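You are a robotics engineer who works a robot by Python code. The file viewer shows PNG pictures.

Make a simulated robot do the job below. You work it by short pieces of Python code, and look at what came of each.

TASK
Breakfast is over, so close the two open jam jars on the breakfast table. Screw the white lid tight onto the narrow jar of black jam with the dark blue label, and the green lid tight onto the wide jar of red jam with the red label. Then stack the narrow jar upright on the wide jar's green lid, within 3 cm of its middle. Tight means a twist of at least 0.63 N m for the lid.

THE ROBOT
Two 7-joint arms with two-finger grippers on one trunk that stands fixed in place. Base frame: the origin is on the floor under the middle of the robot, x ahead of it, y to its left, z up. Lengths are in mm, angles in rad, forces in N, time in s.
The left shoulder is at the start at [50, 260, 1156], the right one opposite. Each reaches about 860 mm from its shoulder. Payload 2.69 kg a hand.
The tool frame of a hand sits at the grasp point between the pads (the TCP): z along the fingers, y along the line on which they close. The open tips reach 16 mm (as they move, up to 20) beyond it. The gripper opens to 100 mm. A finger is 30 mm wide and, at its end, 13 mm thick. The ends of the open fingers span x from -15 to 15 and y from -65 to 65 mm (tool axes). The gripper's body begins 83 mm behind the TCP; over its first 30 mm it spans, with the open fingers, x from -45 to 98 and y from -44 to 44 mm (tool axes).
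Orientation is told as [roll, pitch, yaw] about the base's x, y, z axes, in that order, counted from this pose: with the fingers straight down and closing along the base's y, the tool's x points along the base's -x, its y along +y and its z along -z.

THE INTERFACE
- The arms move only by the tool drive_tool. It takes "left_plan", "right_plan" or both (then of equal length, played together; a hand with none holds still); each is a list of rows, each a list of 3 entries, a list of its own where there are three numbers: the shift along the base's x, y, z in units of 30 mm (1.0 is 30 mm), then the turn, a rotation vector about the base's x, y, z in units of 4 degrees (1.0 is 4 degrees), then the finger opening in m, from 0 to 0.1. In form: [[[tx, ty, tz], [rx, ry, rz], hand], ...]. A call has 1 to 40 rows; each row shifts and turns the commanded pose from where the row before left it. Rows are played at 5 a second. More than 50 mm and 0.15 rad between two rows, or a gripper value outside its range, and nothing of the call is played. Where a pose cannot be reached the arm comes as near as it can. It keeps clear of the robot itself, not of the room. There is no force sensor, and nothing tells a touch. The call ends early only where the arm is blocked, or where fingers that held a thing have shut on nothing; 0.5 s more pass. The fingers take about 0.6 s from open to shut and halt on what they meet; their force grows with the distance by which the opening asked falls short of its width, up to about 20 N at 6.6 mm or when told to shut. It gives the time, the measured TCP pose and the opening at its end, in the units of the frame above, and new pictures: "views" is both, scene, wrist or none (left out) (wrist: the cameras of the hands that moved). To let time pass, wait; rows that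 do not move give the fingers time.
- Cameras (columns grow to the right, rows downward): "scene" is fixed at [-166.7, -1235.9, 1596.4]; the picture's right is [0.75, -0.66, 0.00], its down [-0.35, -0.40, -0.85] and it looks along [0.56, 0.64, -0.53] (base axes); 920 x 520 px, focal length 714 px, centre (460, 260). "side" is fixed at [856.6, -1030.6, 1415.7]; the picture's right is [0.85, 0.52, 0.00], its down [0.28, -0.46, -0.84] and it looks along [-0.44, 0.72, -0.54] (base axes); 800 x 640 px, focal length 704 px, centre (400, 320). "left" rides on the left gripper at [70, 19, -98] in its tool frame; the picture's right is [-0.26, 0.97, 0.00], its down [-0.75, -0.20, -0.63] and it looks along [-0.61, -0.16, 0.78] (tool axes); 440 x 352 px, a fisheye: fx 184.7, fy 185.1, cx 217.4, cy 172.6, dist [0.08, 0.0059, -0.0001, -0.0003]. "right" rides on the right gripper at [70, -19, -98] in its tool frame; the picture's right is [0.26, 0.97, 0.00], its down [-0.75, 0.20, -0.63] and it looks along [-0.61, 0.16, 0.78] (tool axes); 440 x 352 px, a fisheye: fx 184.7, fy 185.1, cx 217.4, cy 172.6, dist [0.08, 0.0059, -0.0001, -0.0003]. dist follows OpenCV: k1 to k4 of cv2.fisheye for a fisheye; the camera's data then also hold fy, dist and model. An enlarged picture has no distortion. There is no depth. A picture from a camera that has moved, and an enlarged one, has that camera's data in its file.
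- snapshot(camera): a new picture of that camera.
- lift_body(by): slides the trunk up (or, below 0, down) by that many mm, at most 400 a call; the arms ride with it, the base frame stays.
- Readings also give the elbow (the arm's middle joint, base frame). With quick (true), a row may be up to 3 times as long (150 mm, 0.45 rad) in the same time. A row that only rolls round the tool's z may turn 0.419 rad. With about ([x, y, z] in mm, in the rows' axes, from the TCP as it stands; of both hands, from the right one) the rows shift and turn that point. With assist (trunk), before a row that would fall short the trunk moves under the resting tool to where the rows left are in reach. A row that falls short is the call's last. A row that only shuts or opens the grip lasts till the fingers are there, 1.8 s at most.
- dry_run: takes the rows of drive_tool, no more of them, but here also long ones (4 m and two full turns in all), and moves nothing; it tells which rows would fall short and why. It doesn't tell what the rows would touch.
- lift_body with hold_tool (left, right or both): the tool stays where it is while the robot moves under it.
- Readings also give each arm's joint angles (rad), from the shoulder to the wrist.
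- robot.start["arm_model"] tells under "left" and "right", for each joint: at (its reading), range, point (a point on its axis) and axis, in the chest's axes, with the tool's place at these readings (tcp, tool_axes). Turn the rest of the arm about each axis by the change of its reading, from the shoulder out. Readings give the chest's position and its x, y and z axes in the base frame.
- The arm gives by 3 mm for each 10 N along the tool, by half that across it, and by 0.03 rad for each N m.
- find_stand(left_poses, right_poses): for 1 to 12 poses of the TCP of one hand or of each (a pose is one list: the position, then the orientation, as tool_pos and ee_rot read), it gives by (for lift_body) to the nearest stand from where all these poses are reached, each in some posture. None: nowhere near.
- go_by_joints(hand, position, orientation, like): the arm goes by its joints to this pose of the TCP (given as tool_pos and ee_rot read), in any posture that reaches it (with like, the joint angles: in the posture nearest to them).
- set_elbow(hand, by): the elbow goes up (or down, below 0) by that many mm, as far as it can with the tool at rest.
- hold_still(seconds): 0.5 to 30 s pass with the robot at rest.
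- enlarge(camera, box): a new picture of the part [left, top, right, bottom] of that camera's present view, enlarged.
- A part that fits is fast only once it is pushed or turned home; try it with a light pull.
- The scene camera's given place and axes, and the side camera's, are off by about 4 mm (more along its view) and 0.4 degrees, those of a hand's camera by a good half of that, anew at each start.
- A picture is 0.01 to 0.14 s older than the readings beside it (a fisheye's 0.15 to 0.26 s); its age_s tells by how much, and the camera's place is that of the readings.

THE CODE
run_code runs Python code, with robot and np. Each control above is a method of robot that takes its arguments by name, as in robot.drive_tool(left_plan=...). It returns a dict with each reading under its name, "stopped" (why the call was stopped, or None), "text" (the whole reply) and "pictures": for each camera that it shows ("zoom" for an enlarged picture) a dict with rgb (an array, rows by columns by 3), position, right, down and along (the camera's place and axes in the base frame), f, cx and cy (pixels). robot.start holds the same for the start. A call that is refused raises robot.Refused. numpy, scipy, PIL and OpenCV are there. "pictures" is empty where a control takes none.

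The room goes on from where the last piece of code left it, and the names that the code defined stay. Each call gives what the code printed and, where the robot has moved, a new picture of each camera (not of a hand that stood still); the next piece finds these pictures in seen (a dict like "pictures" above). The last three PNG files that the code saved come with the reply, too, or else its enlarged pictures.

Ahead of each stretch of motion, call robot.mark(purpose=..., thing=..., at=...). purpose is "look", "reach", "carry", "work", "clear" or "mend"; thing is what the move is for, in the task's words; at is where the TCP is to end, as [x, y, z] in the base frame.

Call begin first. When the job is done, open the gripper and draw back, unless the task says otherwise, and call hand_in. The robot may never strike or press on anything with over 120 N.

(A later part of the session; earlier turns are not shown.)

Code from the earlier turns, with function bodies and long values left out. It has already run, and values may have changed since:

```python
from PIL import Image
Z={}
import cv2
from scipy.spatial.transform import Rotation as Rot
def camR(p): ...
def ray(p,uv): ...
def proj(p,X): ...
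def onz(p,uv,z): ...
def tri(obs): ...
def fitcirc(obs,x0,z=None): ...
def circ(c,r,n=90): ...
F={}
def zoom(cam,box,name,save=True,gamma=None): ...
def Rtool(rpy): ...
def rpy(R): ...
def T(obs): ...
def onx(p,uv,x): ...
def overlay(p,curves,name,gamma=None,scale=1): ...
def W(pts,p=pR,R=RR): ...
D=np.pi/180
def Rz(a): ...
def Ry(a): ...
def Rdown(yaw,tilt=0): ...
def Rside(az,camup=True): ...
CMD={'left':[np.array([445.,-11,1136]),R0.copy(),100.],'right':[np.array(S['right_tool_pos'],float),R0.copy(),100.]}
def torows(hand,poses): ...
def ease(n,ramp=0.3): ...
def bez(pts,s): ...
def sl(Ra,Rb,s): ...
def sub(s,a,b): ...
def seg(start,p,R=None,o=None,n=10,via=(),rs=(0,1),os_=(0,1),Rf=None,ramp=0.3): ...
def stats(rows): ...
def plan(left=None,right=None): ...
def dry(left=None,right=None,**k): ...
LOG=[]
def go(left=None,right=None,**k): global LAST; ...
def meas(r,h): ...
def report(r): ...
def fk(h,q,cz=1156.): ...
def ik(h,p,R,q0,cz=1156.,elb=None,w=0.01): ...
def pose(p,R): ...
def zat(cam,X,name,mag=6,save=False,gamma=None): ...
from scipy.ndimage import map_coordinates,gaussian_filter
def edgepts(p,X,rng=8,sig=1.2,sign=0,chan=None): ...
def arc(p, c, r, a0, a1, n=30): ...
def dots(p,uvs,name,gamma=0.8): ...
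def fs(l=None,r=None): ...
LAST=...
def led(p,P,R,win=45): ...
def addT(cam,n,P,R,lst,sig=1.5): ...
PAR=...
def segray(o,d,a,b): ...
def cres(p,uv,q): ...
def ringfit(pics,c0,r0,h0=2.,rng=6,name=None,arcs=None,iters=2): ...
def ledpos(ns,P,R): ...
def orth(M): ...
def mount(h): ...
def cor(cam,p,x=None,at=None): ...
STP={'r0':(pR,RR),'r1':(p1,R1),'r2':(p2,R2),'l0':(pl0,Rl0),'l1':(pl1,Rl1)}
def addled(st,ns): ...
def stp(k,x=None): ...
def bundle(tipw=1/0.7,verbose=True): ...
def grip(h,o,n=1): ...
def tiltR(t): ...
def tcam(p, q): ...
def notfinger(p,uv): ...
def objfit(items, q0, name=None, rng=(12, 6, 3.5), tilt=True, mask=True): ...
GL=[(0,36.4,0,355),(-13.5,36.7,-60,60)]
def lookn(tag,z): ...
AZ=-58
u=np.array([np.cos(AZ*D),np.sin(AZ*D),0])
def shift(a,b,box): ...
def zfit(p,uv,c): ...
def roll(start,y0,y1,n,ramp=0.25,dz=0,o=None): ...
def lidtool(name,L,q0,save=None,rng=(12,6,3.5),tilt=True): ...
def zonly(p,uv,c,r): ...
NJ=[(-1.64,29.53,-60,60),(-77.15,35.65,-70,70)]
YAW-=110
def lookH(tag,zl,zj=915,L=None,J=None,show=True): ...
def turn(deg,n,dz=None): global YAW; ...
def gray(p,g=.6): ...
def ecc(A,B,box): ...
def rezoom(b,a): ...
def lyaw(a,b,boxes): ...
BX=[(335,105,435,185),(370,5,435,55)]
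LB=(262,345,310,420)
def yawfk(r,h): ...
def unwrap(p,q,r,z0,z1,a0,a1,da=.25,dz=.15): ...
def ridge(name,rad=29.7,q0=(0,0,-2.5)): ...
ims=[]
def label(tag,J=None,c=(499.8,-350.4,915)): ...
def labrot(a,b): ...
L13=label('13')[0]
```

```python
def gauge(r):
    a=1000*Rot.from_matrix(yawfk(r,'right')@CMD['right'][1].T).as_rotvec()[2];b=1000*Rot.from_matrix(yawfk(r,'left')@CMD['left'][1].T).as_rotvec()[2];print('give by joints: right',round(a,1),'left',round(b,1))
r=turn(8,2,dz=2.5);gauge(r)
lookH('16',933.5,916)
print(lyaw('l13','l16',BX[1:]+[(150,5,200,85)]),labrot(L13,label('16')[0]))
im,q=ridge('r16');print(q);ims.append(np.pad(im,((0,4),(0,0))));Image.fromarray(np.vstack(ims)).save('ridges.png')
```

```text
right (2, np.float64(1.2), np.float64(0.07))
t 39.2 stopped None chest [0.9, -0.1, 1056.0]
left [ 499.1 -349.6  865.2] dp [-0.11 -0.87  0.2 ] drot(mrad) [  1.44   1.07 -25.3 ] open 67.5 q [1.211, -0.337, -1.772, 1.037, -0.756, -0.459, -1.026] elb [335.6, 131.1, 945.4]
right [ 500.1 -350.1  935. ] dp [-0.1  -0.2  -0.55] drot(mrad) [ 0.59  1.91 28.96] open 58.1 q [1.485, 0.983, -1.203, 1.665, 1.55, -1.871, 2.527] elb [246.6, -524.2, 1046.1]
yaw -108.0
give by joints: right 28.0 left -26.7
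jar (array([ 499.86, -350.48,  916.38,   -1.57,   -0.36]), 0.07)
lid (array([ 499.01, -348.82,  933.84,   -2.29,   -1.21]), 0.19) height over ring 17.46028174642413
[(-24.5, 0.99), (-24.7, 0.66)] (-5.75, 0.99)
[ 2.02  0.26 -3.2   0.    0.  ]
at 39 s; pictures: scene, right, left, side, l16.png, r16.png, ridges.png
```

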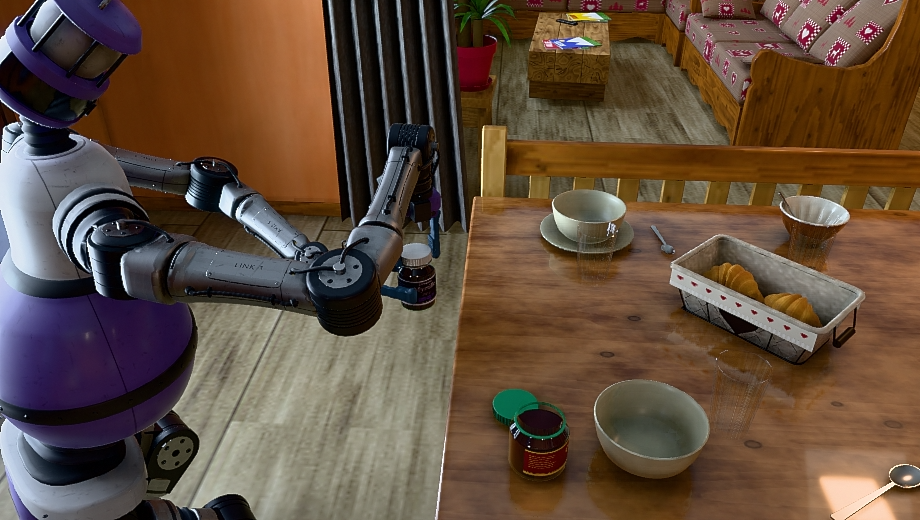

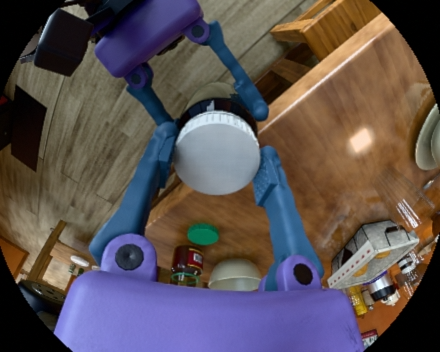

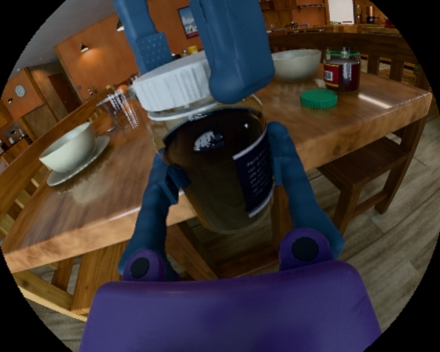

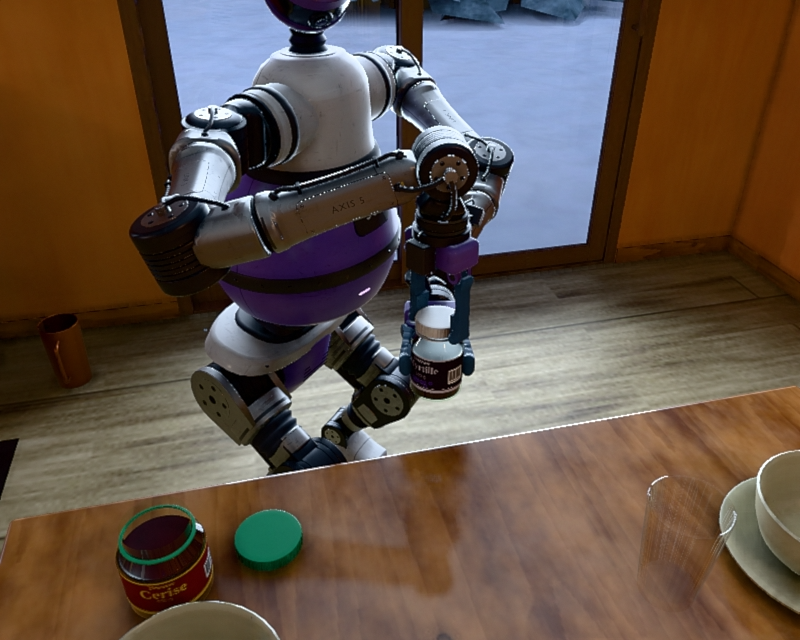

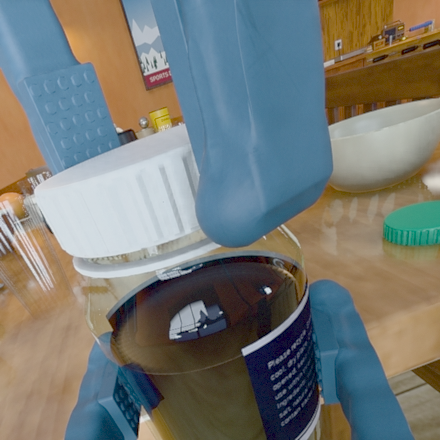

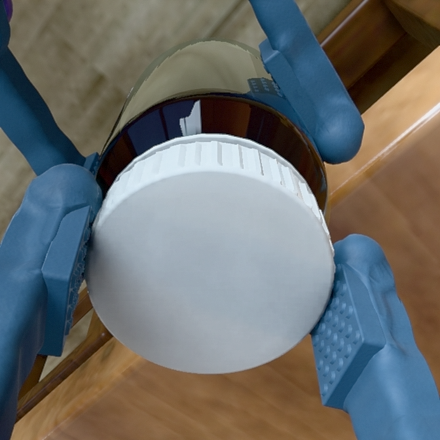

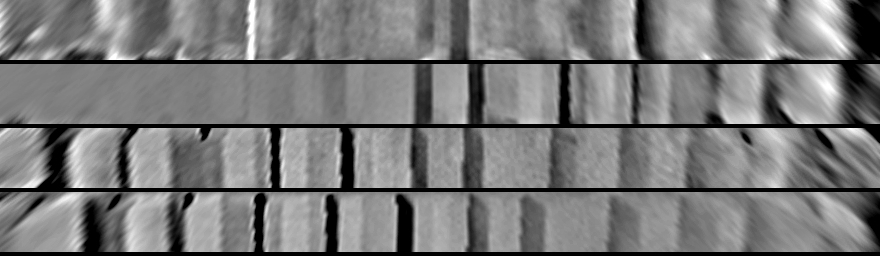

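```python
r=turn(4,2,dz=0);gauge(r)
lookH('17',933.5,916,show=False)
print(lyaw('l13','l17',BX[1:]),labrot(L13,label('17')[0]))
im,q=ridge('r17');print(q);ims.append(np.pad(im,((0,4),(0,0))));Image.fromarray(np.vstack(ims)).save('ridges.png')
Image.fromarray(np.hstack([Z['r17']['rgb'],(255*(Z['l17']['rgb']/255.)**.5).astype(np.uint8)])).save('rl.png')
```

```text
right (2, np.float64(0.0), np.float64(0.035))
t 39.8 stopped None chest [0.9, -0.1, 1056.0]
left [ 499.4 -349.1  864.8] dp [ 0.19 -0.37 -0.2 ] drot(mrad) [  1.41   2.42 -30.3 ] open 67.5 q [1.211, -0.333, -1.77, 1.037, -0.761, -0.452, -1.021] elb [333.9, 131.4, 943.0]
right [ 500.1 -350.4  934.6] dp [-0.1  -0.5  -0.95] drot(mrad) [-1.87  0.72 29.77] open 58.7 q [1.484, 0.983, -1.201, 1.665, 1.548, -1.873, 2.594] elb [246.6, -524.2, 1046.1]
yaw -112.0
give by joints: right 30.1 left -29.4
jar (array([ 500.17, -349.81,  915.87,   -1.75,   -0.25]), 0.06)
lid (array([ 499.26, -348.39,  933.52,   -2.47,   -1.09]), 0.19) height over ring 17.64206562856623
[(-26.7, 0.99)] (-6.0, 0.99)
[ 0.56 -0.03 -2.69  0.   -0.  ]
at 40 s; pictures: scene, right, left, side, ridges.png, rl.png
```

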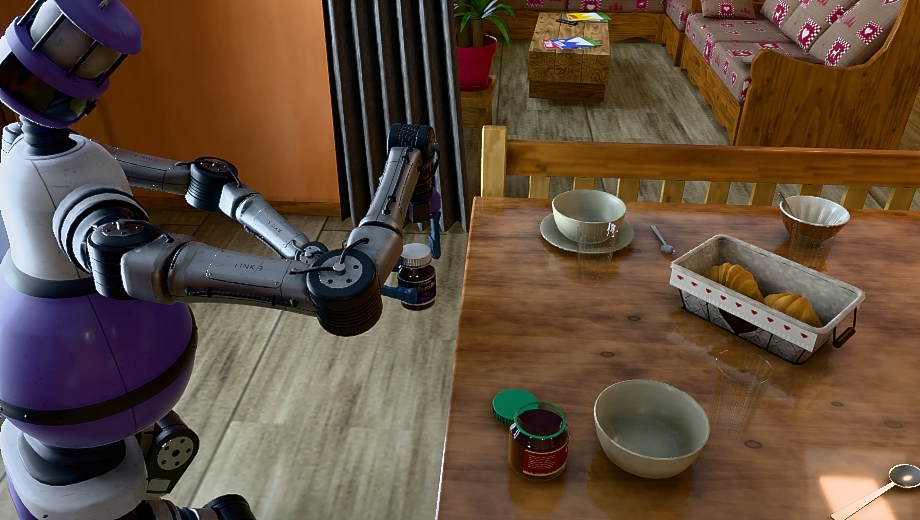

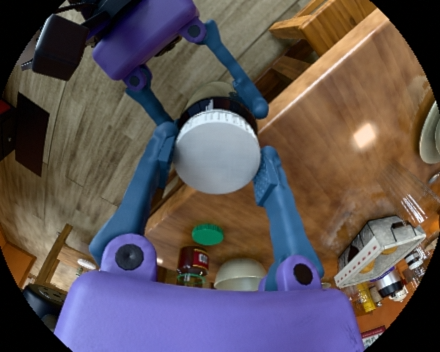

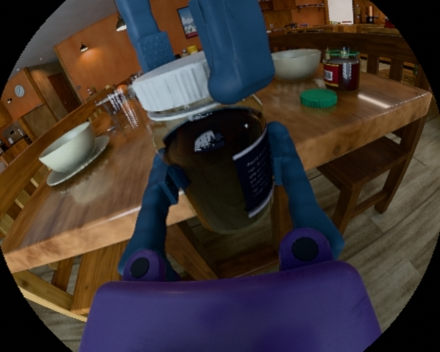

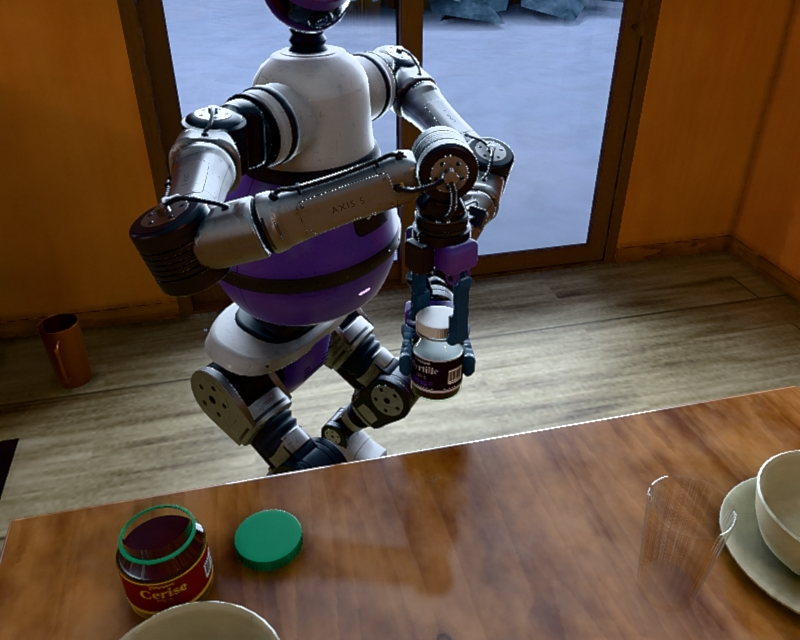

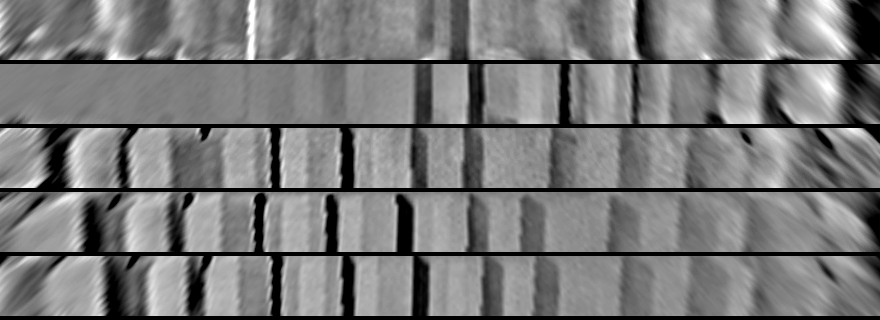

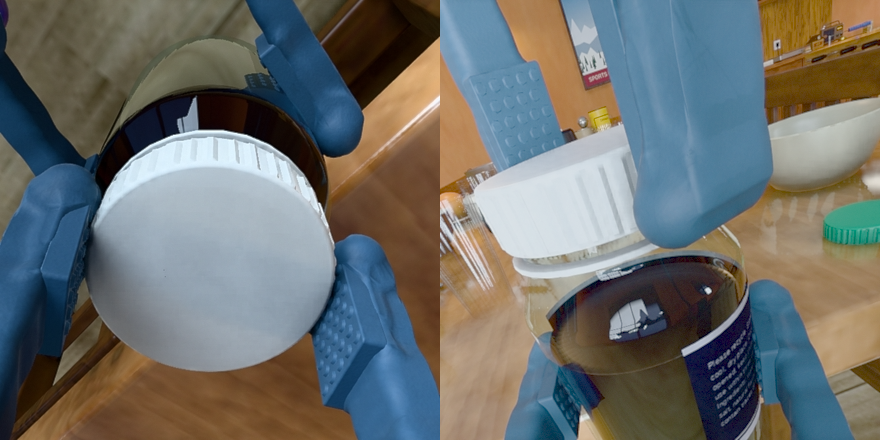

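```python
PK=np.array([608.,-520.])
c0=[CMD['right'][0].copy(),CMD['right'][1].copy(),0.]
Rf=lambda s: Rz(100*s)@Rot.from_rotvec(np.array([1.75,.25,0])*D*min(1,s*1.5)).as_matrix()@c0[1]
pr=seg(c0,[*PK,910],n=16,via=[c0[0]+110*u+[0,0,3],[*PK,945]],Rf=Rf)
d=dry(right=pr+seg(pr[-1],[*PK,903.5],n=2))
if 'every row' in d['text']:
    robot.mark(purpose='clear',thing='narrow jar of black jam',at=CMD['left'][0].tolist())
    r=go(left=grip('left',100))
    zoom('right',[150,75,290,215],'r18',False);q18=ridge('r18')[1];print(q18)
    zoom('left',[130,20,310,200],'l18',False);print('left unloaded',lyaw('l13','l18',BX[1:]));gauge(r)
    if r['left_opening']>97 and abs(q18[2]+2.7)<2 and r['right_opening']>56:
        robot.mark(purpose='carry',thing='narrow jar of black jam',at=[*PK,903.5])
        r=go(right=pr)
        zat('side',[*PK,850],'sd19',4.2,False);zat('scene',[*PK,850],'sc19',4.5,False)
        print(objfit([(cor('side',Z['sd19']),NJ),(cor('scene',Z['sc19']),NJ)],[*PK,890],'f1',rng=(7,3,2.5)))
```

```text
right (18, np.float64(23.4), np.float64(0.139))
every row is in reach
left (1, np.float64(0.0), np.float64(0.0))
t 40.5 stopped None chest [0.9, -0.1, 1056.0]
left [ 500.6 -349.5  865.4] dp [ 1.39 -0.77  0.4 ] drot(mrad) [ 1.35  2.45 -6.3 ] open 100.0 q [1.211, -0.346, -1.777, 1.033, -0.724, -0.482, -1.049] elb [337.0, 128.3, 946.3]
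right [ 500.4 -350.   932.8] dp [ 0.2  -0.1  -2.75] drot(mrad) [-0.18  2.23 -0.23] open 58.7 q [1.482, 0.983, -1.201, 1.663, 1.548, -1.869, 2.625] elb [246.8, -524.1, 1041.9]
[ 0.69  0.24 -2.84  0.   -0.  ]
left unloaded [(-9.3, 0.99)]
give by joints: right -2.8 left -5.8
right (16, np.float64(23.4), np.float64(0.139))
t 44.9 stopped None chest [0.9, -0.2, 1056.0]
left [ 500.6 -349.6  865.1] dp [ 1.39 -0.87  0.1 ] drot(mrad) [ 2.01  3.22 -1.3 ] open 100.0 q [1.211, -0.346, -1.777, 1.033, -0.721, -0.485, -1.051] elb [337.0, 128.3, 946.3]
right [ 608.  -520.3  910.8] dp [ 0.  -0.3  0.8] drot(mrad) [ 0.13 -1.75  2.63] open 58.7 q [1.573, 0.768, -1.29, 0.714, 1.342, -1.784, 0.131] elb [300.3, -477.2, 1061.5]
(array([ 606.18, -519.79,  891.35,    0.03,    0.17]), 0.08)
at 45 s; pictures: scene, right, left, side, f1.png
```

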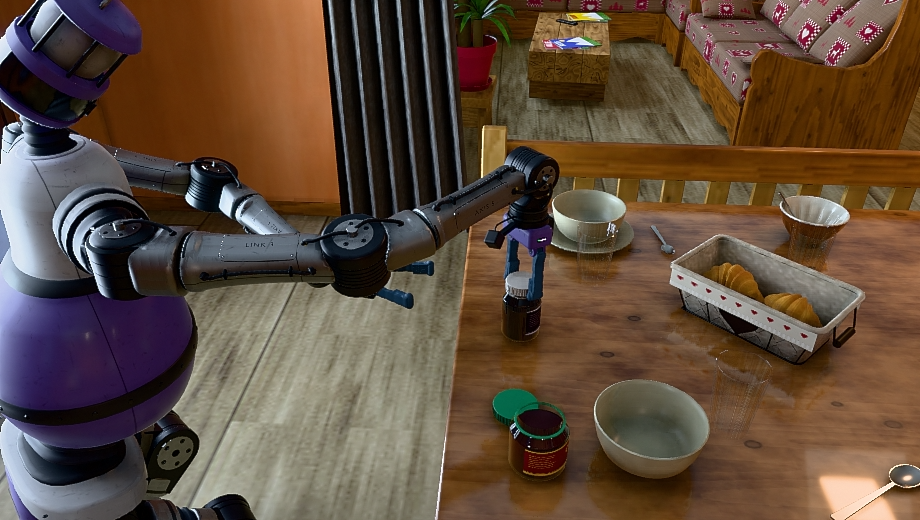

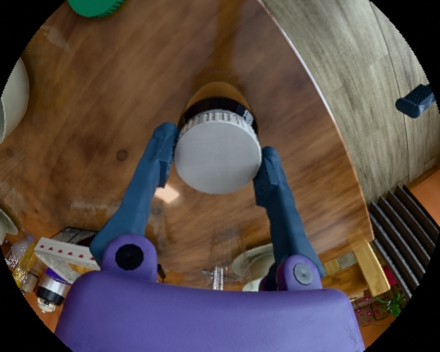

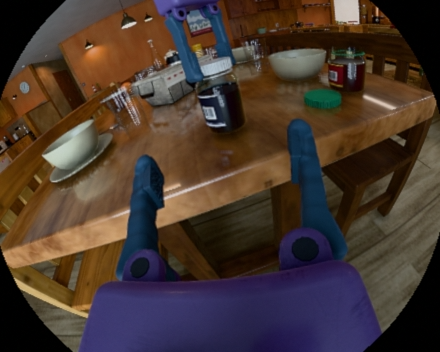

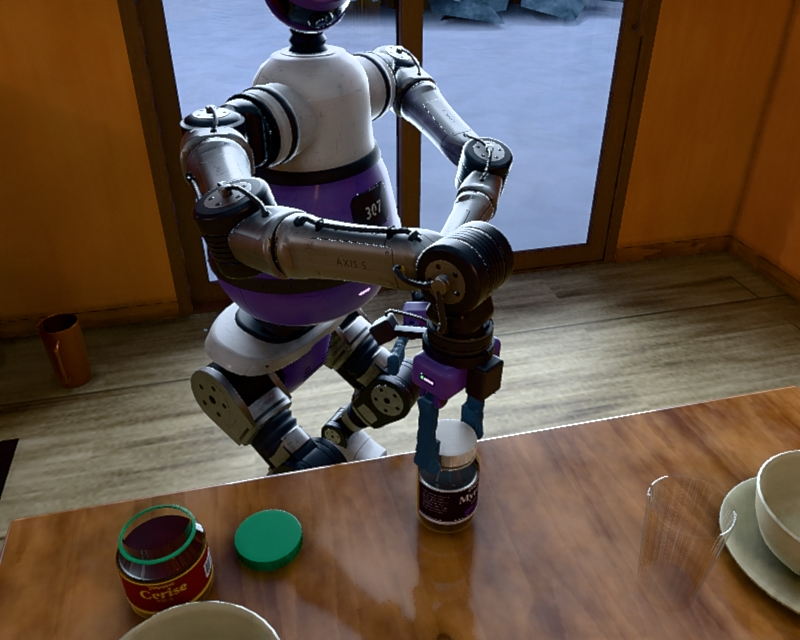

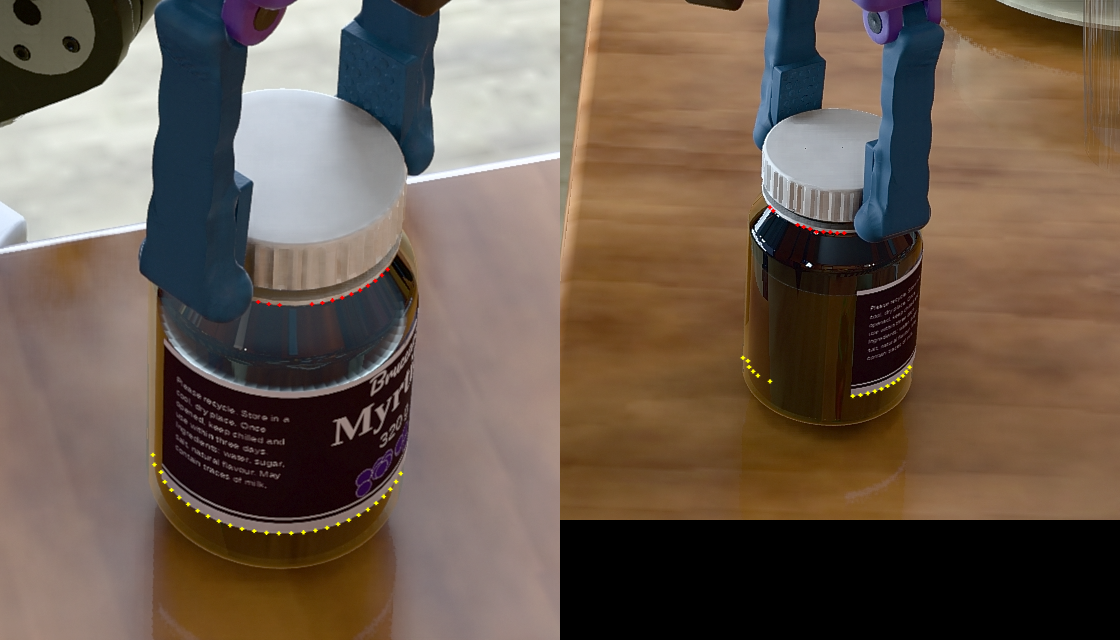

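```python
a=seg(CMD['right'],CMD['right'][0]+[0,0,-7.5],n=3);a+=[[a[-1][0].copy(),a[-1][1].copy(),0.],[a[-1][0].copy(),a[-1][1].copy(),90.]]
r=go(right=a)
gl=np.array(PAR['gl_top']);c0=CMD['right'];Rs=c0[1].copy()
tg=np.array([gl[0],gl[1],838.])
ps=seg(c0,tg,n=18,via=[c0[0]+[0,0,75],[540,-590,975],[gl[0]+5,gl[1]+8,935]],Rf=lambda s:Rz(117*s)@sl(Rs,Rdown(-12),s),ramp=.25)
print(np.array([p[0] for p in ps]))
d=dry(right=ps+seg(ps[-1],[gl[0],gl[1],811],n=3))
if 'every row' in d['text'] and r['right_opening']>85:
    robot.mark(purpose='reach',thing='green lid',at=[gl[0],gl[1],811.5])
    r=go(right=ps+ps[-1:])
    zoom('right',[150,65,290,205],'r20',False)
    STP['r20']=meas(r,'right')
    rc=cor('right',Z['r20']);print(objfit([(rc,GL)],gl[:3],'f1',rng=(8,4,3),tilt=False),gl)
    zat('side',[*PK,850],'sd20n',4.2,False);zat('scene',[*PK,850],'sc20n',4.5,False)
    zat('side',tg+[0,0,30],'sd20',3.5,True,.6);zat('scene',tg+[0,0,30],'sc20',4,True,.6)
```

```text
right (5, np.float64(3.0), np.float64(0.0))
t 46.9 stopped None chest [0.0, -0.3, 1057.3]
left [ 498.9 -348.9  864.2] dp [-0.31 -0.17 -0.8 ] drot(mrad) [ 2.41  4.15 -2.3 ] open 100.0 q [1.208, -0.344, -1.777, 1.033, -0.728, -0.485, -1.049] elb [332.2, 128.3, 945.0]
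right [ 607.7 -521.3  902.7] dp [-0.3 -1.3  0.2] drot(mrad) [-1.    2.58  2.69] open 89.6 q [1.567, 0.777, -1.33, 0.726, 1.375, -1.756, 0.138] elb [299.7, -475.7, 1063.2]
[[ 607.94 -520.06  905.97]
 [ 607.17 -520.84  915.24]
 [ 604.34 -523.7   927.48]
 [ 598.41 -529.59  939.41]
 [ 589.54 -538.25  948.57]
 [ 578.48 -548.84  954.3 ]
 [ 565.73 -560.84  956.77]
 [ 551.78 -573.75  956.14]
 [ 537.13 -587.09  952.53]
 [ 522.31 -600.38  946.04]
 [ 507.82 -613.2   936.71]
 [ 494.22 -625.12  924.6 ]
 [ 482.04 -635.73  909.68]
 [ 471.83 -644.66  891.95]
 [ 464.55 -651.2   872.66]
 [ 460.6  -655.    855.  ]
 [ 459.12 -656.67  842.52]
 [ 458.83 -657.08  838.  ]]
right (21, np.float64(22.3), np.float64(0.138))
every row is in reach
right (19, np.float64(22.3), np.float64(0.138))
t 50.9 stopped None chest [0.3, -0.4, 1054.9]
left [ 498.9 -348.9  864.3] dp [-0.31 -0.17 -0.7 ] drot(mrad) [ 1.44  2.4  -0.3 ] open 100.0 q [1.213, -0.344, -1.777, 1.037, -0.717, -0.485, -1.054] elb [332.2, 128.3, 945.0]
right [ 458.3 -657.1  836. ] dp [-0.53 -0.02 -2.  ] drot(mrad) [-4.12 -0.07  1.4 ] open 89.6 q [1.384, 1.326, -1.367, 1.14, 1.517, -1.573, -2.025] elb [150.1, -574.4, 1040.6]
(array([ 460.49, -657.15,  802.5 ,   -0.  ,    0.  ]), 0.17) [ 458.83 -657.08  804.07   36.36]
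at 51 s; pictures: scene, right, side, f1.png, sd20.png, sc20.png
```

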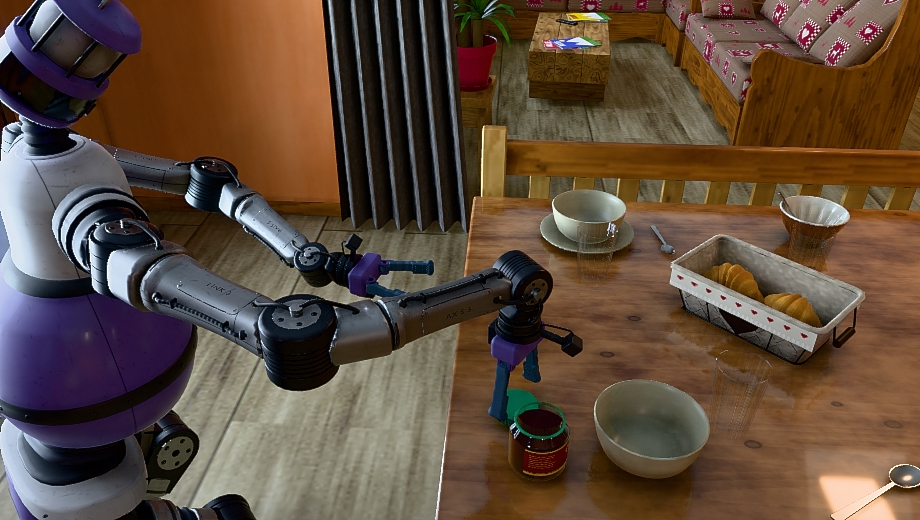

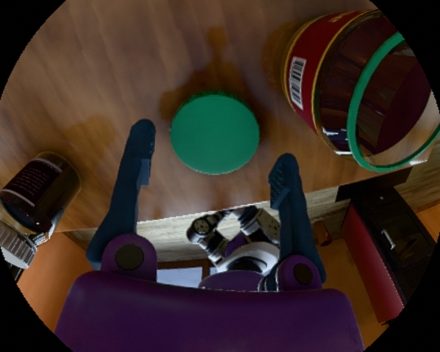

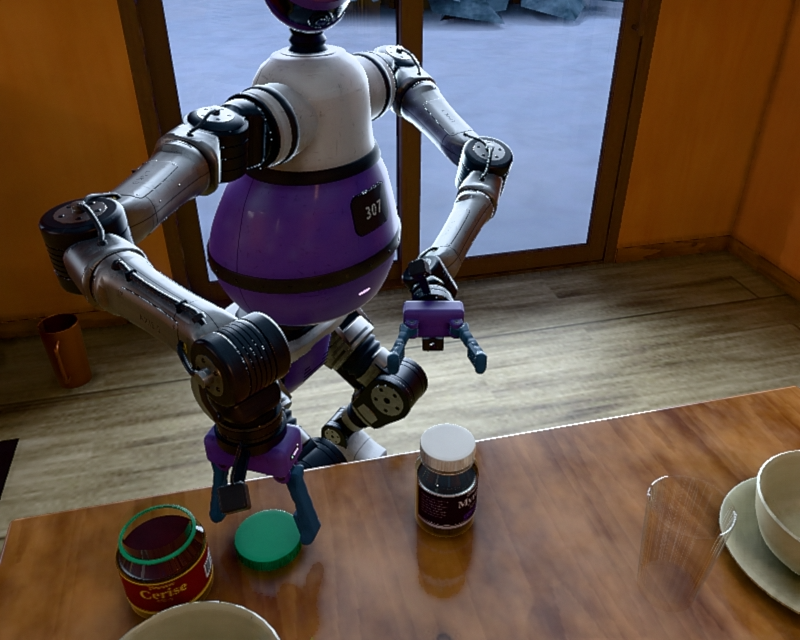

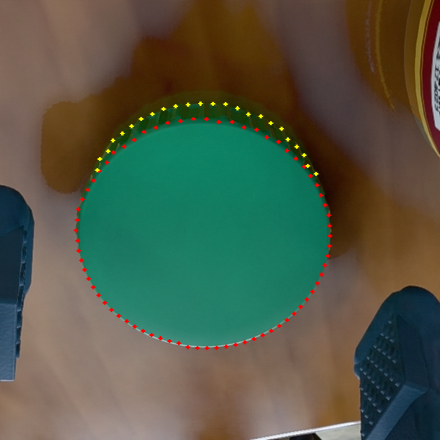

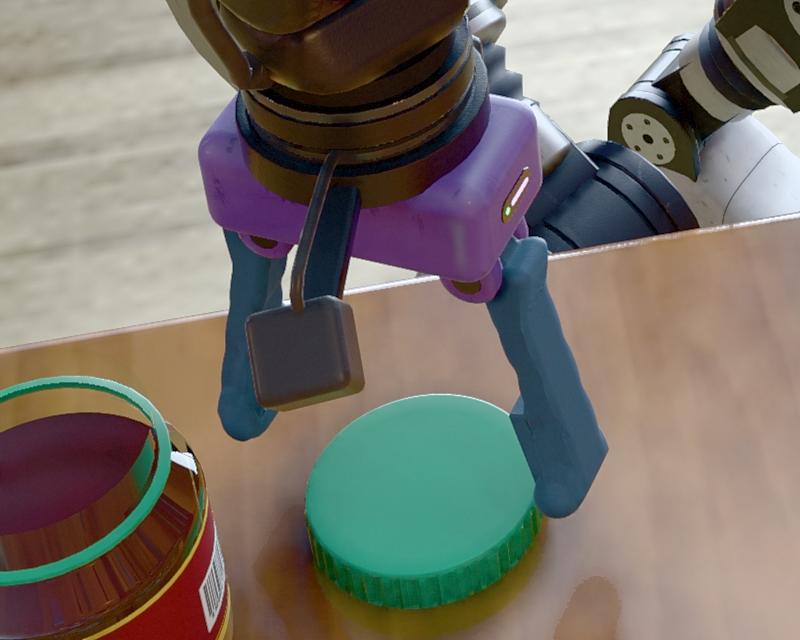

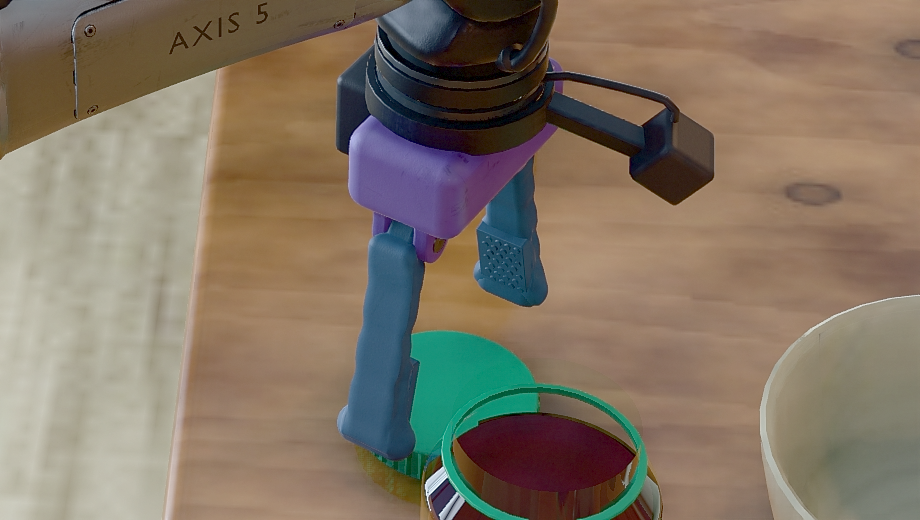

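```python
Pm,Rm=meas(LAST,'right');Pf,Rf_,_=fk('right',LAST['right_joint angles'],LAST['chest position'][2]);print(Pm,Pf,CMD['right'][0])
STP['r20']=((Pm+Pf+CMD['right'][0])/3,sl(Rm,CMD['right'][1],.5))
rc=cor('right',Z['r20'],at=STP['r20']);q,e=objfit([(rc,[(0,36.4,60,300),(-13.8,37,-55,55)])],gl[:3],rng=(8,4,3),tilt=False);print(q,e)
P,R=STP['r20']
for c,n,f,uv in (('side','sd20',PAR['led'],(507.5,211)),('side','sd20',[11.8,-32,-75.1],(466,286)),('scene','sc20',[11.8,32,-75.1],(439,245))):
    print(np.array(uv)-proj(cor(c,Z[n]),P+R@f)[0])
est=(q[:3]+gl[:3])/2;dd=np.array([est[0]-P[0],est[1]-P[1],811.4-P[2]]);print(dd)
assert np.linalg.norm(dd[:2])<3
a=seg(CMD['right'],CMD['right'][0]+dd,n=4);a+=[[a[-1][0].copy(),a[-1][1].copy(),90.],[a[-1][0].copy(),a[-1][1].copy(),0.]]
r=go(right=a)
zoom('right',[140,65,300,225],'r21',False)
print('lid rel TCP',lidtool('r21',[(0,36.4,60,300),(-13.8,37,-55,55)],[0,0,-7.3],'f1',rng=(8,4,3),tilt=False))
zat('side',gl[:3],'sd21',4.5,True,.6)
```

```text
[ 458.3 -657.1  836. ] [ 458.2  -656.34  835.05] [ 458.83 -657.08  838.  ]
[ 460.5  -656.59  802.7    -0.      0.  ] 0.13
[-4.52  0.57]
[-4.35  5.97]
[-1.83  6.9 ]
[  1.22   0.   -24.95]
right (6, np.float64(7.8), np.float64(0.0))
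t 53.0 stopped None chest [0.3, -0.4, 1054.9]
left [ 498.9 -348.9  864.3] dp [-0.31 -0.17 -0.7 ] drot(mrad) [ 1.39  2.43 -0.3 ] open 100.0 q [1.213, -0.344, -1.777, 1.037, -0.717, -0.485, -1.054] elb [332.2, 128.3, 945.0]
right [ 460.6 -656.9  813.1] dp [0.55 0.18 0.05] drot(mrad) [-4.64  1.86 -0.6 ] open 72.6 q [1.335, 1.312, -1.375, 1.121, 1.527, -1.518, -2.028] elb [153.1, -575.5, 1034.6]
lid rel TCP (array([-0.23,  0.47, -8.69,  0.  ,  0.  ]), 0.08)
at 53 s; pictures: scene, right, side, f1.png, sd21.png
```

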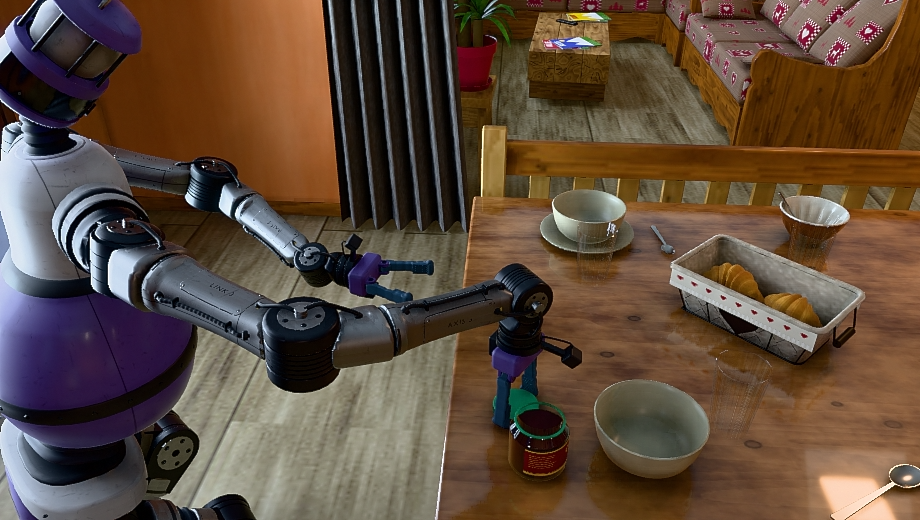

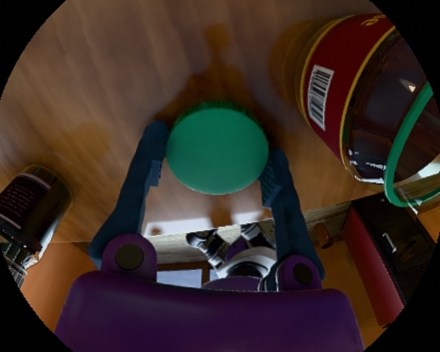

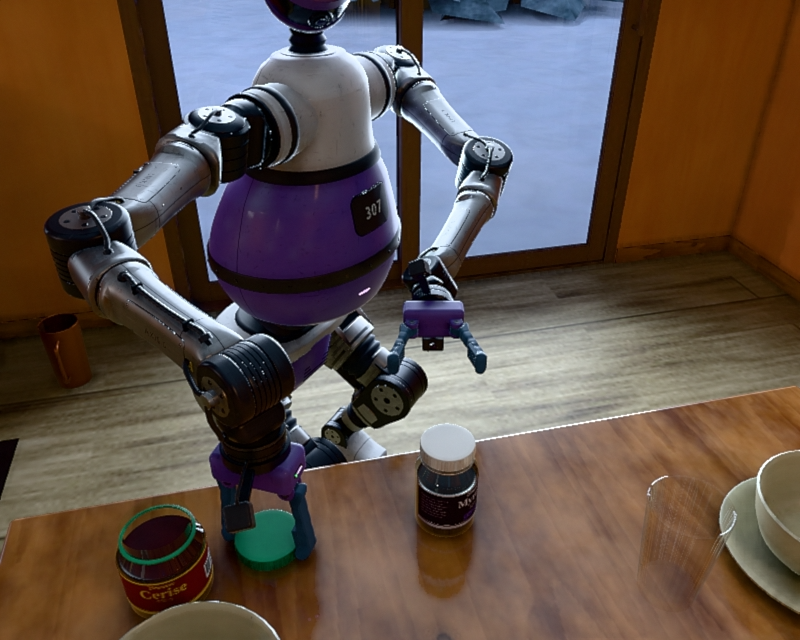

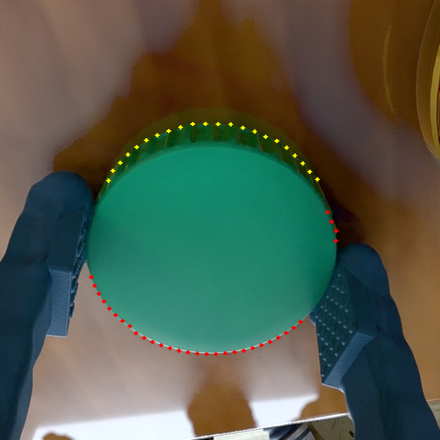

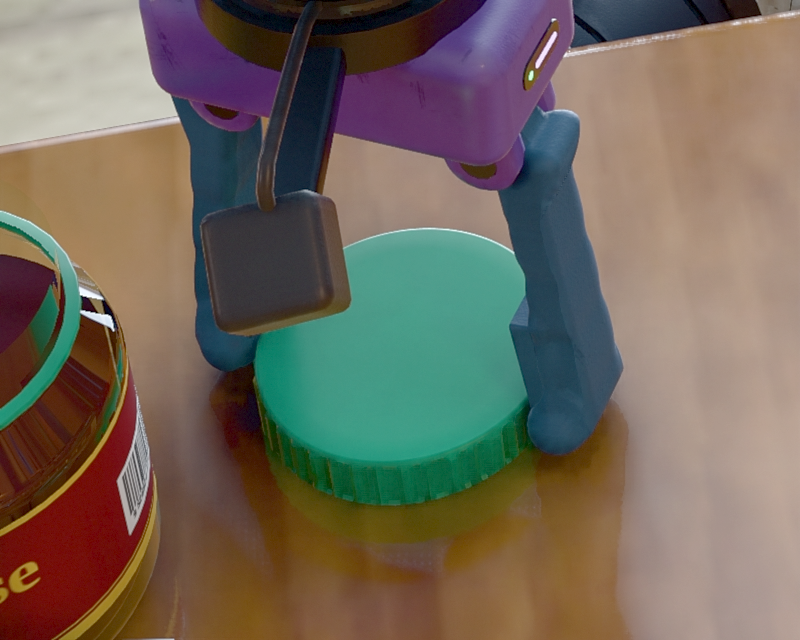

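```python
wj=F['wj0'];pa,pb=cor('side',Z['side_wj0']),cor('scene',Z['scene_wj0'])
for rr in (36.1,36.3,36.5): print(rr,objfit([(pa,[(0,rr,95,265),(-1.64,rr,-85,85)]),(pb,[(0,rr,95,265),(-1.64,rr,-85,85)])],wj[:3],rng=(4,3),tilt=False,mask=False))
tg=np.array([409.6,-753.3,917.])
ps=seg(CMD['right'],tg,Rdown(125),n=13,via=[[462,-653,915],[458,-660,950],[409.6,-753.3,950]]);YAW=125.
d=dry(right=ps+roll(ps[-1],125,-165,16,dz=-18))
if 'every row' in d['text']:
    robot.mark(purpose='carry',thing='green lid',at=[409,-753,901])
    r=go(right=ps+ps[-1:])
    zat('side',[409,-753,880],'sd22',4.5,True,0.7);zat('scene',[409,-753,870],'sc22',4.5,True,0.7);zoom('right',[140,55,300,215],'r22',True,.7)
```

```text
36.1 (array([ 408.74, -752.85,  873.  ,    0.  ,    0.  ]), 0.12)
36.3 (array([ 408.7 , -752.85,  872.95,   -0.  ,    0.  ]), 0.15)
36.5 (array([ 408.59, -752.79,  872.83,   -0.  ,   -0.  ]), 0.2)
right (29, np.float64(26.5), np.float64(0.386))
every row is in reach
right (14, np.float64(26.5), np.float64(0.034))
t 55.9 stopped None chest [0.3, -0.5, 1054.4]
left [ 498.9 -349.   864.3] dp [-0.31 -0.27 -0.7 ] drot(mrad) [ 3.05  4.93 -3.3 ] open 100.0 q [1.215, -0.344, -1.777, 1.038, -0.716, -0.487, -1.056] elb [333.1, 133.7, 945.6]
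right [ 410.2 -753.7  915.9] dp [ 0.6 -0.4 -1.1] drot(mrad) [0.82 0.57 2.34] open 72.6 q [1.592, 1.321, -1.319, 0.799, 1.382, -1.768, -2.721] elb [150.0, -575.8, 1066.8]
at 56 s; pictures: scene, right, side, sd22.png, sc22.png, r22.png
```

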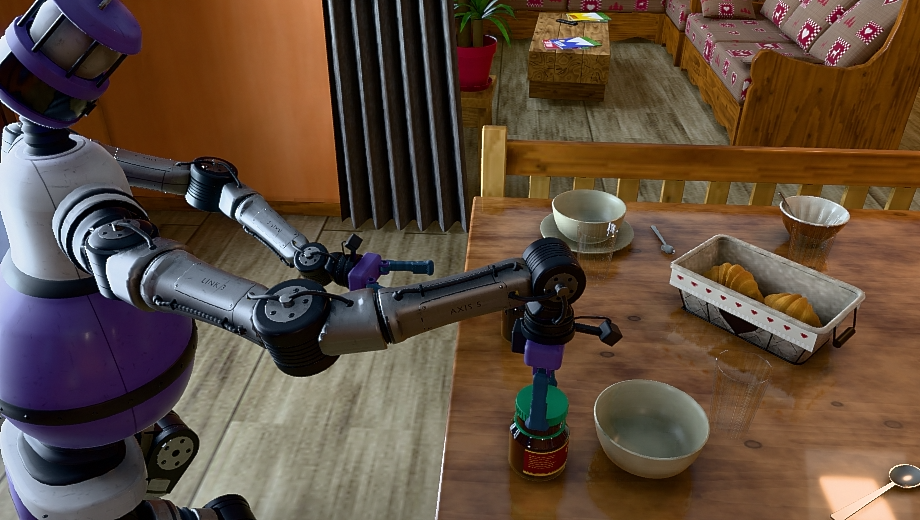

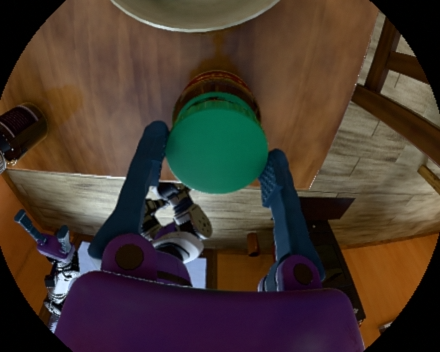

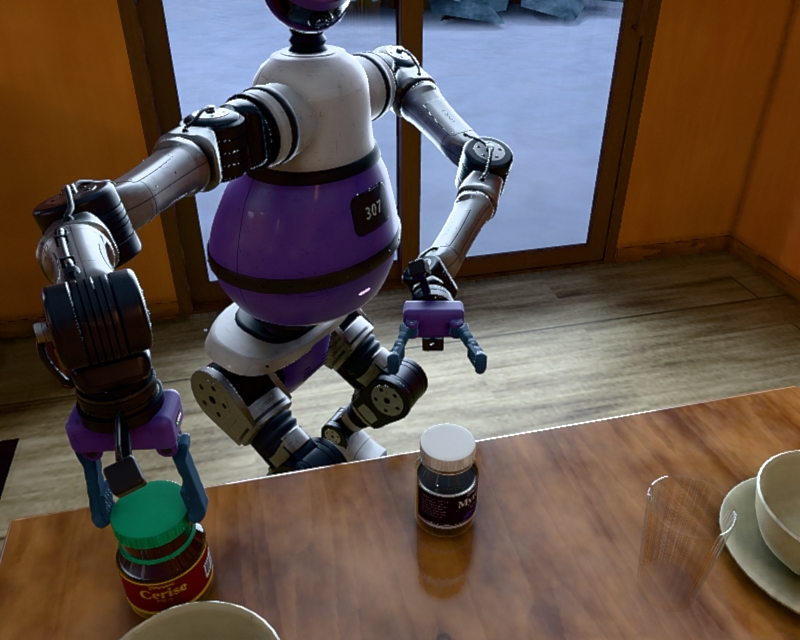

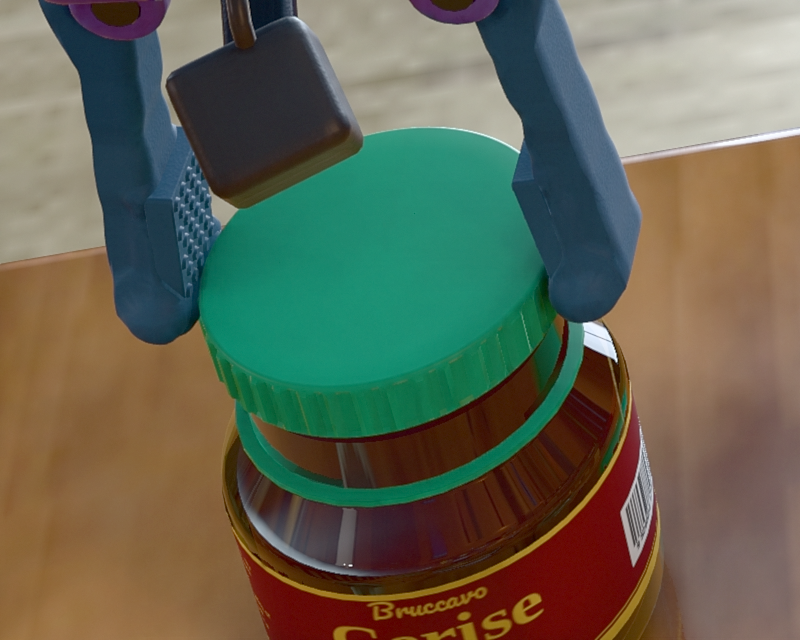

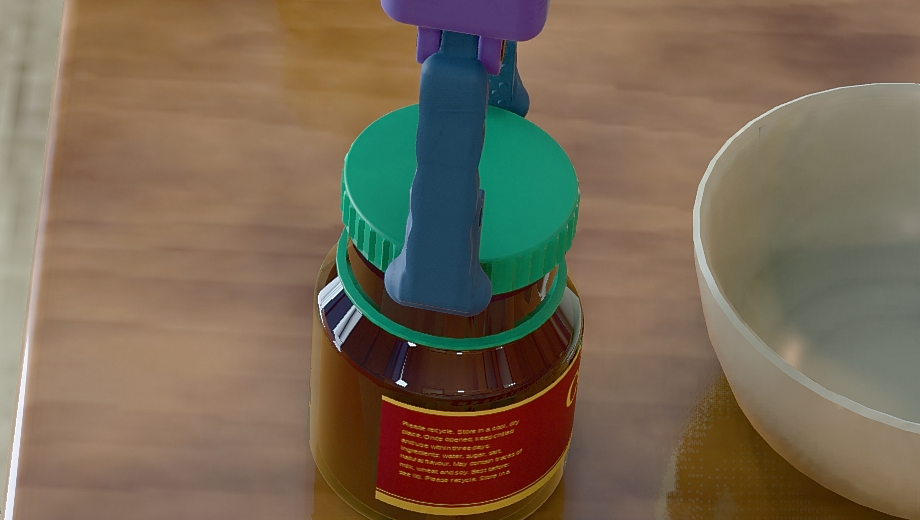

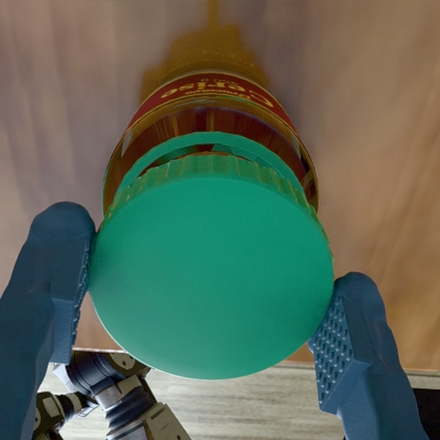

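```python
GL=[(0,36.4,90,270),(-13.8,36.8,-70,70)];WR=[(-1.64,36.15,-80,80)];wj=np.array([408.73,-752.85,873.0])
print('lid on table',objfit([(cor('side',Z['side_wide']),GL),(cor('scene',Z['scene_gl0']),[(0,36.4,110,270),(-13.8,36.8,-70,-25)])],gl[:3],rng=(5,3)))
sd,sc,rc=cor('side',Z['sd22']),cor('scene',Z['sc22']),cor('right',Z['r22'],at=CMD['right'][:2])
print('lid',objfit([(sd,GL),(sc,GL)],[408.7,-752.9,907.5],'f1',rng=(8,4,3)))
print('lid level',objfit([(sd,GL),(sc,GL)],[408.7,-752.9,907.5],rng=(8,4,3),tilt=False))
print('ring',objfit([(sd,WR),(sc,WR)],wj,rng=(4,3),tilt=False))
print('lid hand',objfit([(rc,[(0,36.4,60,300),(-13.8,37,-55,55)])],[409.6,-753.3,908.3],rng=(5,3),tilt=False))
print('ring hand',objfit([(rc,[(-1.64,36.15,-60,60)])],wj+[.8,-.4,.5],'f2',rng=(4,3),tilt=False))
```

```text
lid on table (array([ 458.84, -657.33,  804.37,   -0.01,    0.2 ]), 0.08)
lid (array([ 409.44, -753.25,  907.99,   -0.21,    0.17]), 0.17)
lid level (array([ 409.41, -753.25,  907.93,   -0.  ,   -0.  ]), 0.16)
ring (array([ 408.91, -753.02,  872.95,   -0.  ,    0.  ]), 0.11)
lid hand (array([ 409.27, -753.12,  907.79,   -0.  ,   -0.  ]), 0.11)
ring hand (array([ 410.4 , -753.51,  873.88,   -0.  ,    0.  ]), 0.05)
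at 56 s; pictures: f1.png, f2.png
```

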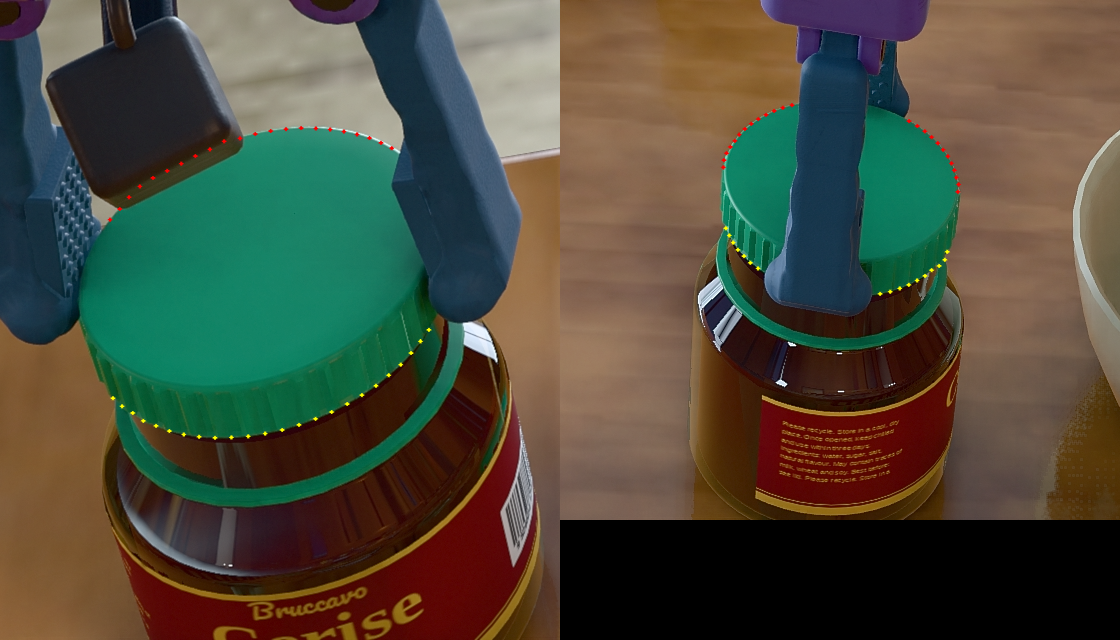

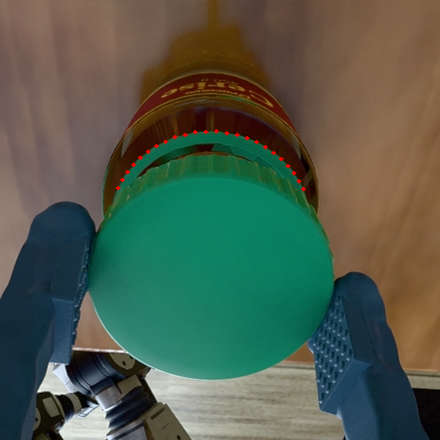

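```python
c0=CMD['right'][0]
r=go(right=seg(CMD['right'],c0+[-0.4,0.2,-16.5],n=5,via=[c0+[-0.4,0.2,-8]]))
def lookW(tag,zl,show=True):
    zat('side',[409,-753,880],'sd'+tag,4.5,False);zat('scene',[409,-753,870],'sc'+tag,4.5,False);zoom('right',[140,55,300,215],'r'+tag,show,.7)
    sd,sc=cor('side',Z['sd'+tag]),cor('scene',Z['sc'+tag])
    l=objfit([(sd,GL),(sc,GL)],[408.8,-752.9,zl],'f1',rng=(8,4,3));j=objfit([(sd,WR),(sc,WR)],wj,rng=(4,3),tilt=False)
    print('lid',l,'ring',j,'over ring',l[0][2]-j[0][2])
    print('lid rel TCP',lidtool('r'+tag,[(0,36.4,60,300)],[0,0,-8.7],rng=(8,4,3),tilt=False))
    return j[0]
j23=lookW('23',893.8)
```

```text
right (5, np.float64(4.2), np.float64(0.0))
t 57.2 stopped None chest [0.5, -0.1, 1055.1]
left [ 498.2 -349.   866.5] dp [-1.01 -0.27  1.5 ] drot(mrad) [ 1.1   2.57 -1.3 ] open 100.0 q [1.213, -0.344, -1.777, 1.038, -0.716, -0.487, -1.056] elb [333.1, 133.7, 945.6]
right [ 410.4 -753.   902.5] dp [1.2 0.1 2. ] drot(mrad) [-1.88 -2.54  2.34] open 72.6 q [1.546, 1.333, -1.321, 0.815, 1.41, -1.73, -2.716] elb [145.6, -576.0, 1058.8]
lid (array([ 408.51, -753.46,  893.85,   -0.24,    0.39]), 0.18) ring (array([ 408.63, -753.62,  873.  ,    0.  ,    0.  ]), 0.12) over ring 20.848309866603472
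lid rel TCP (array([-0.51,  0.18, -9.23,  0.  ,  0.  ]), 0.08)
at 57 s; pictures: scene, right, left, side, r23.png, f1.png
```

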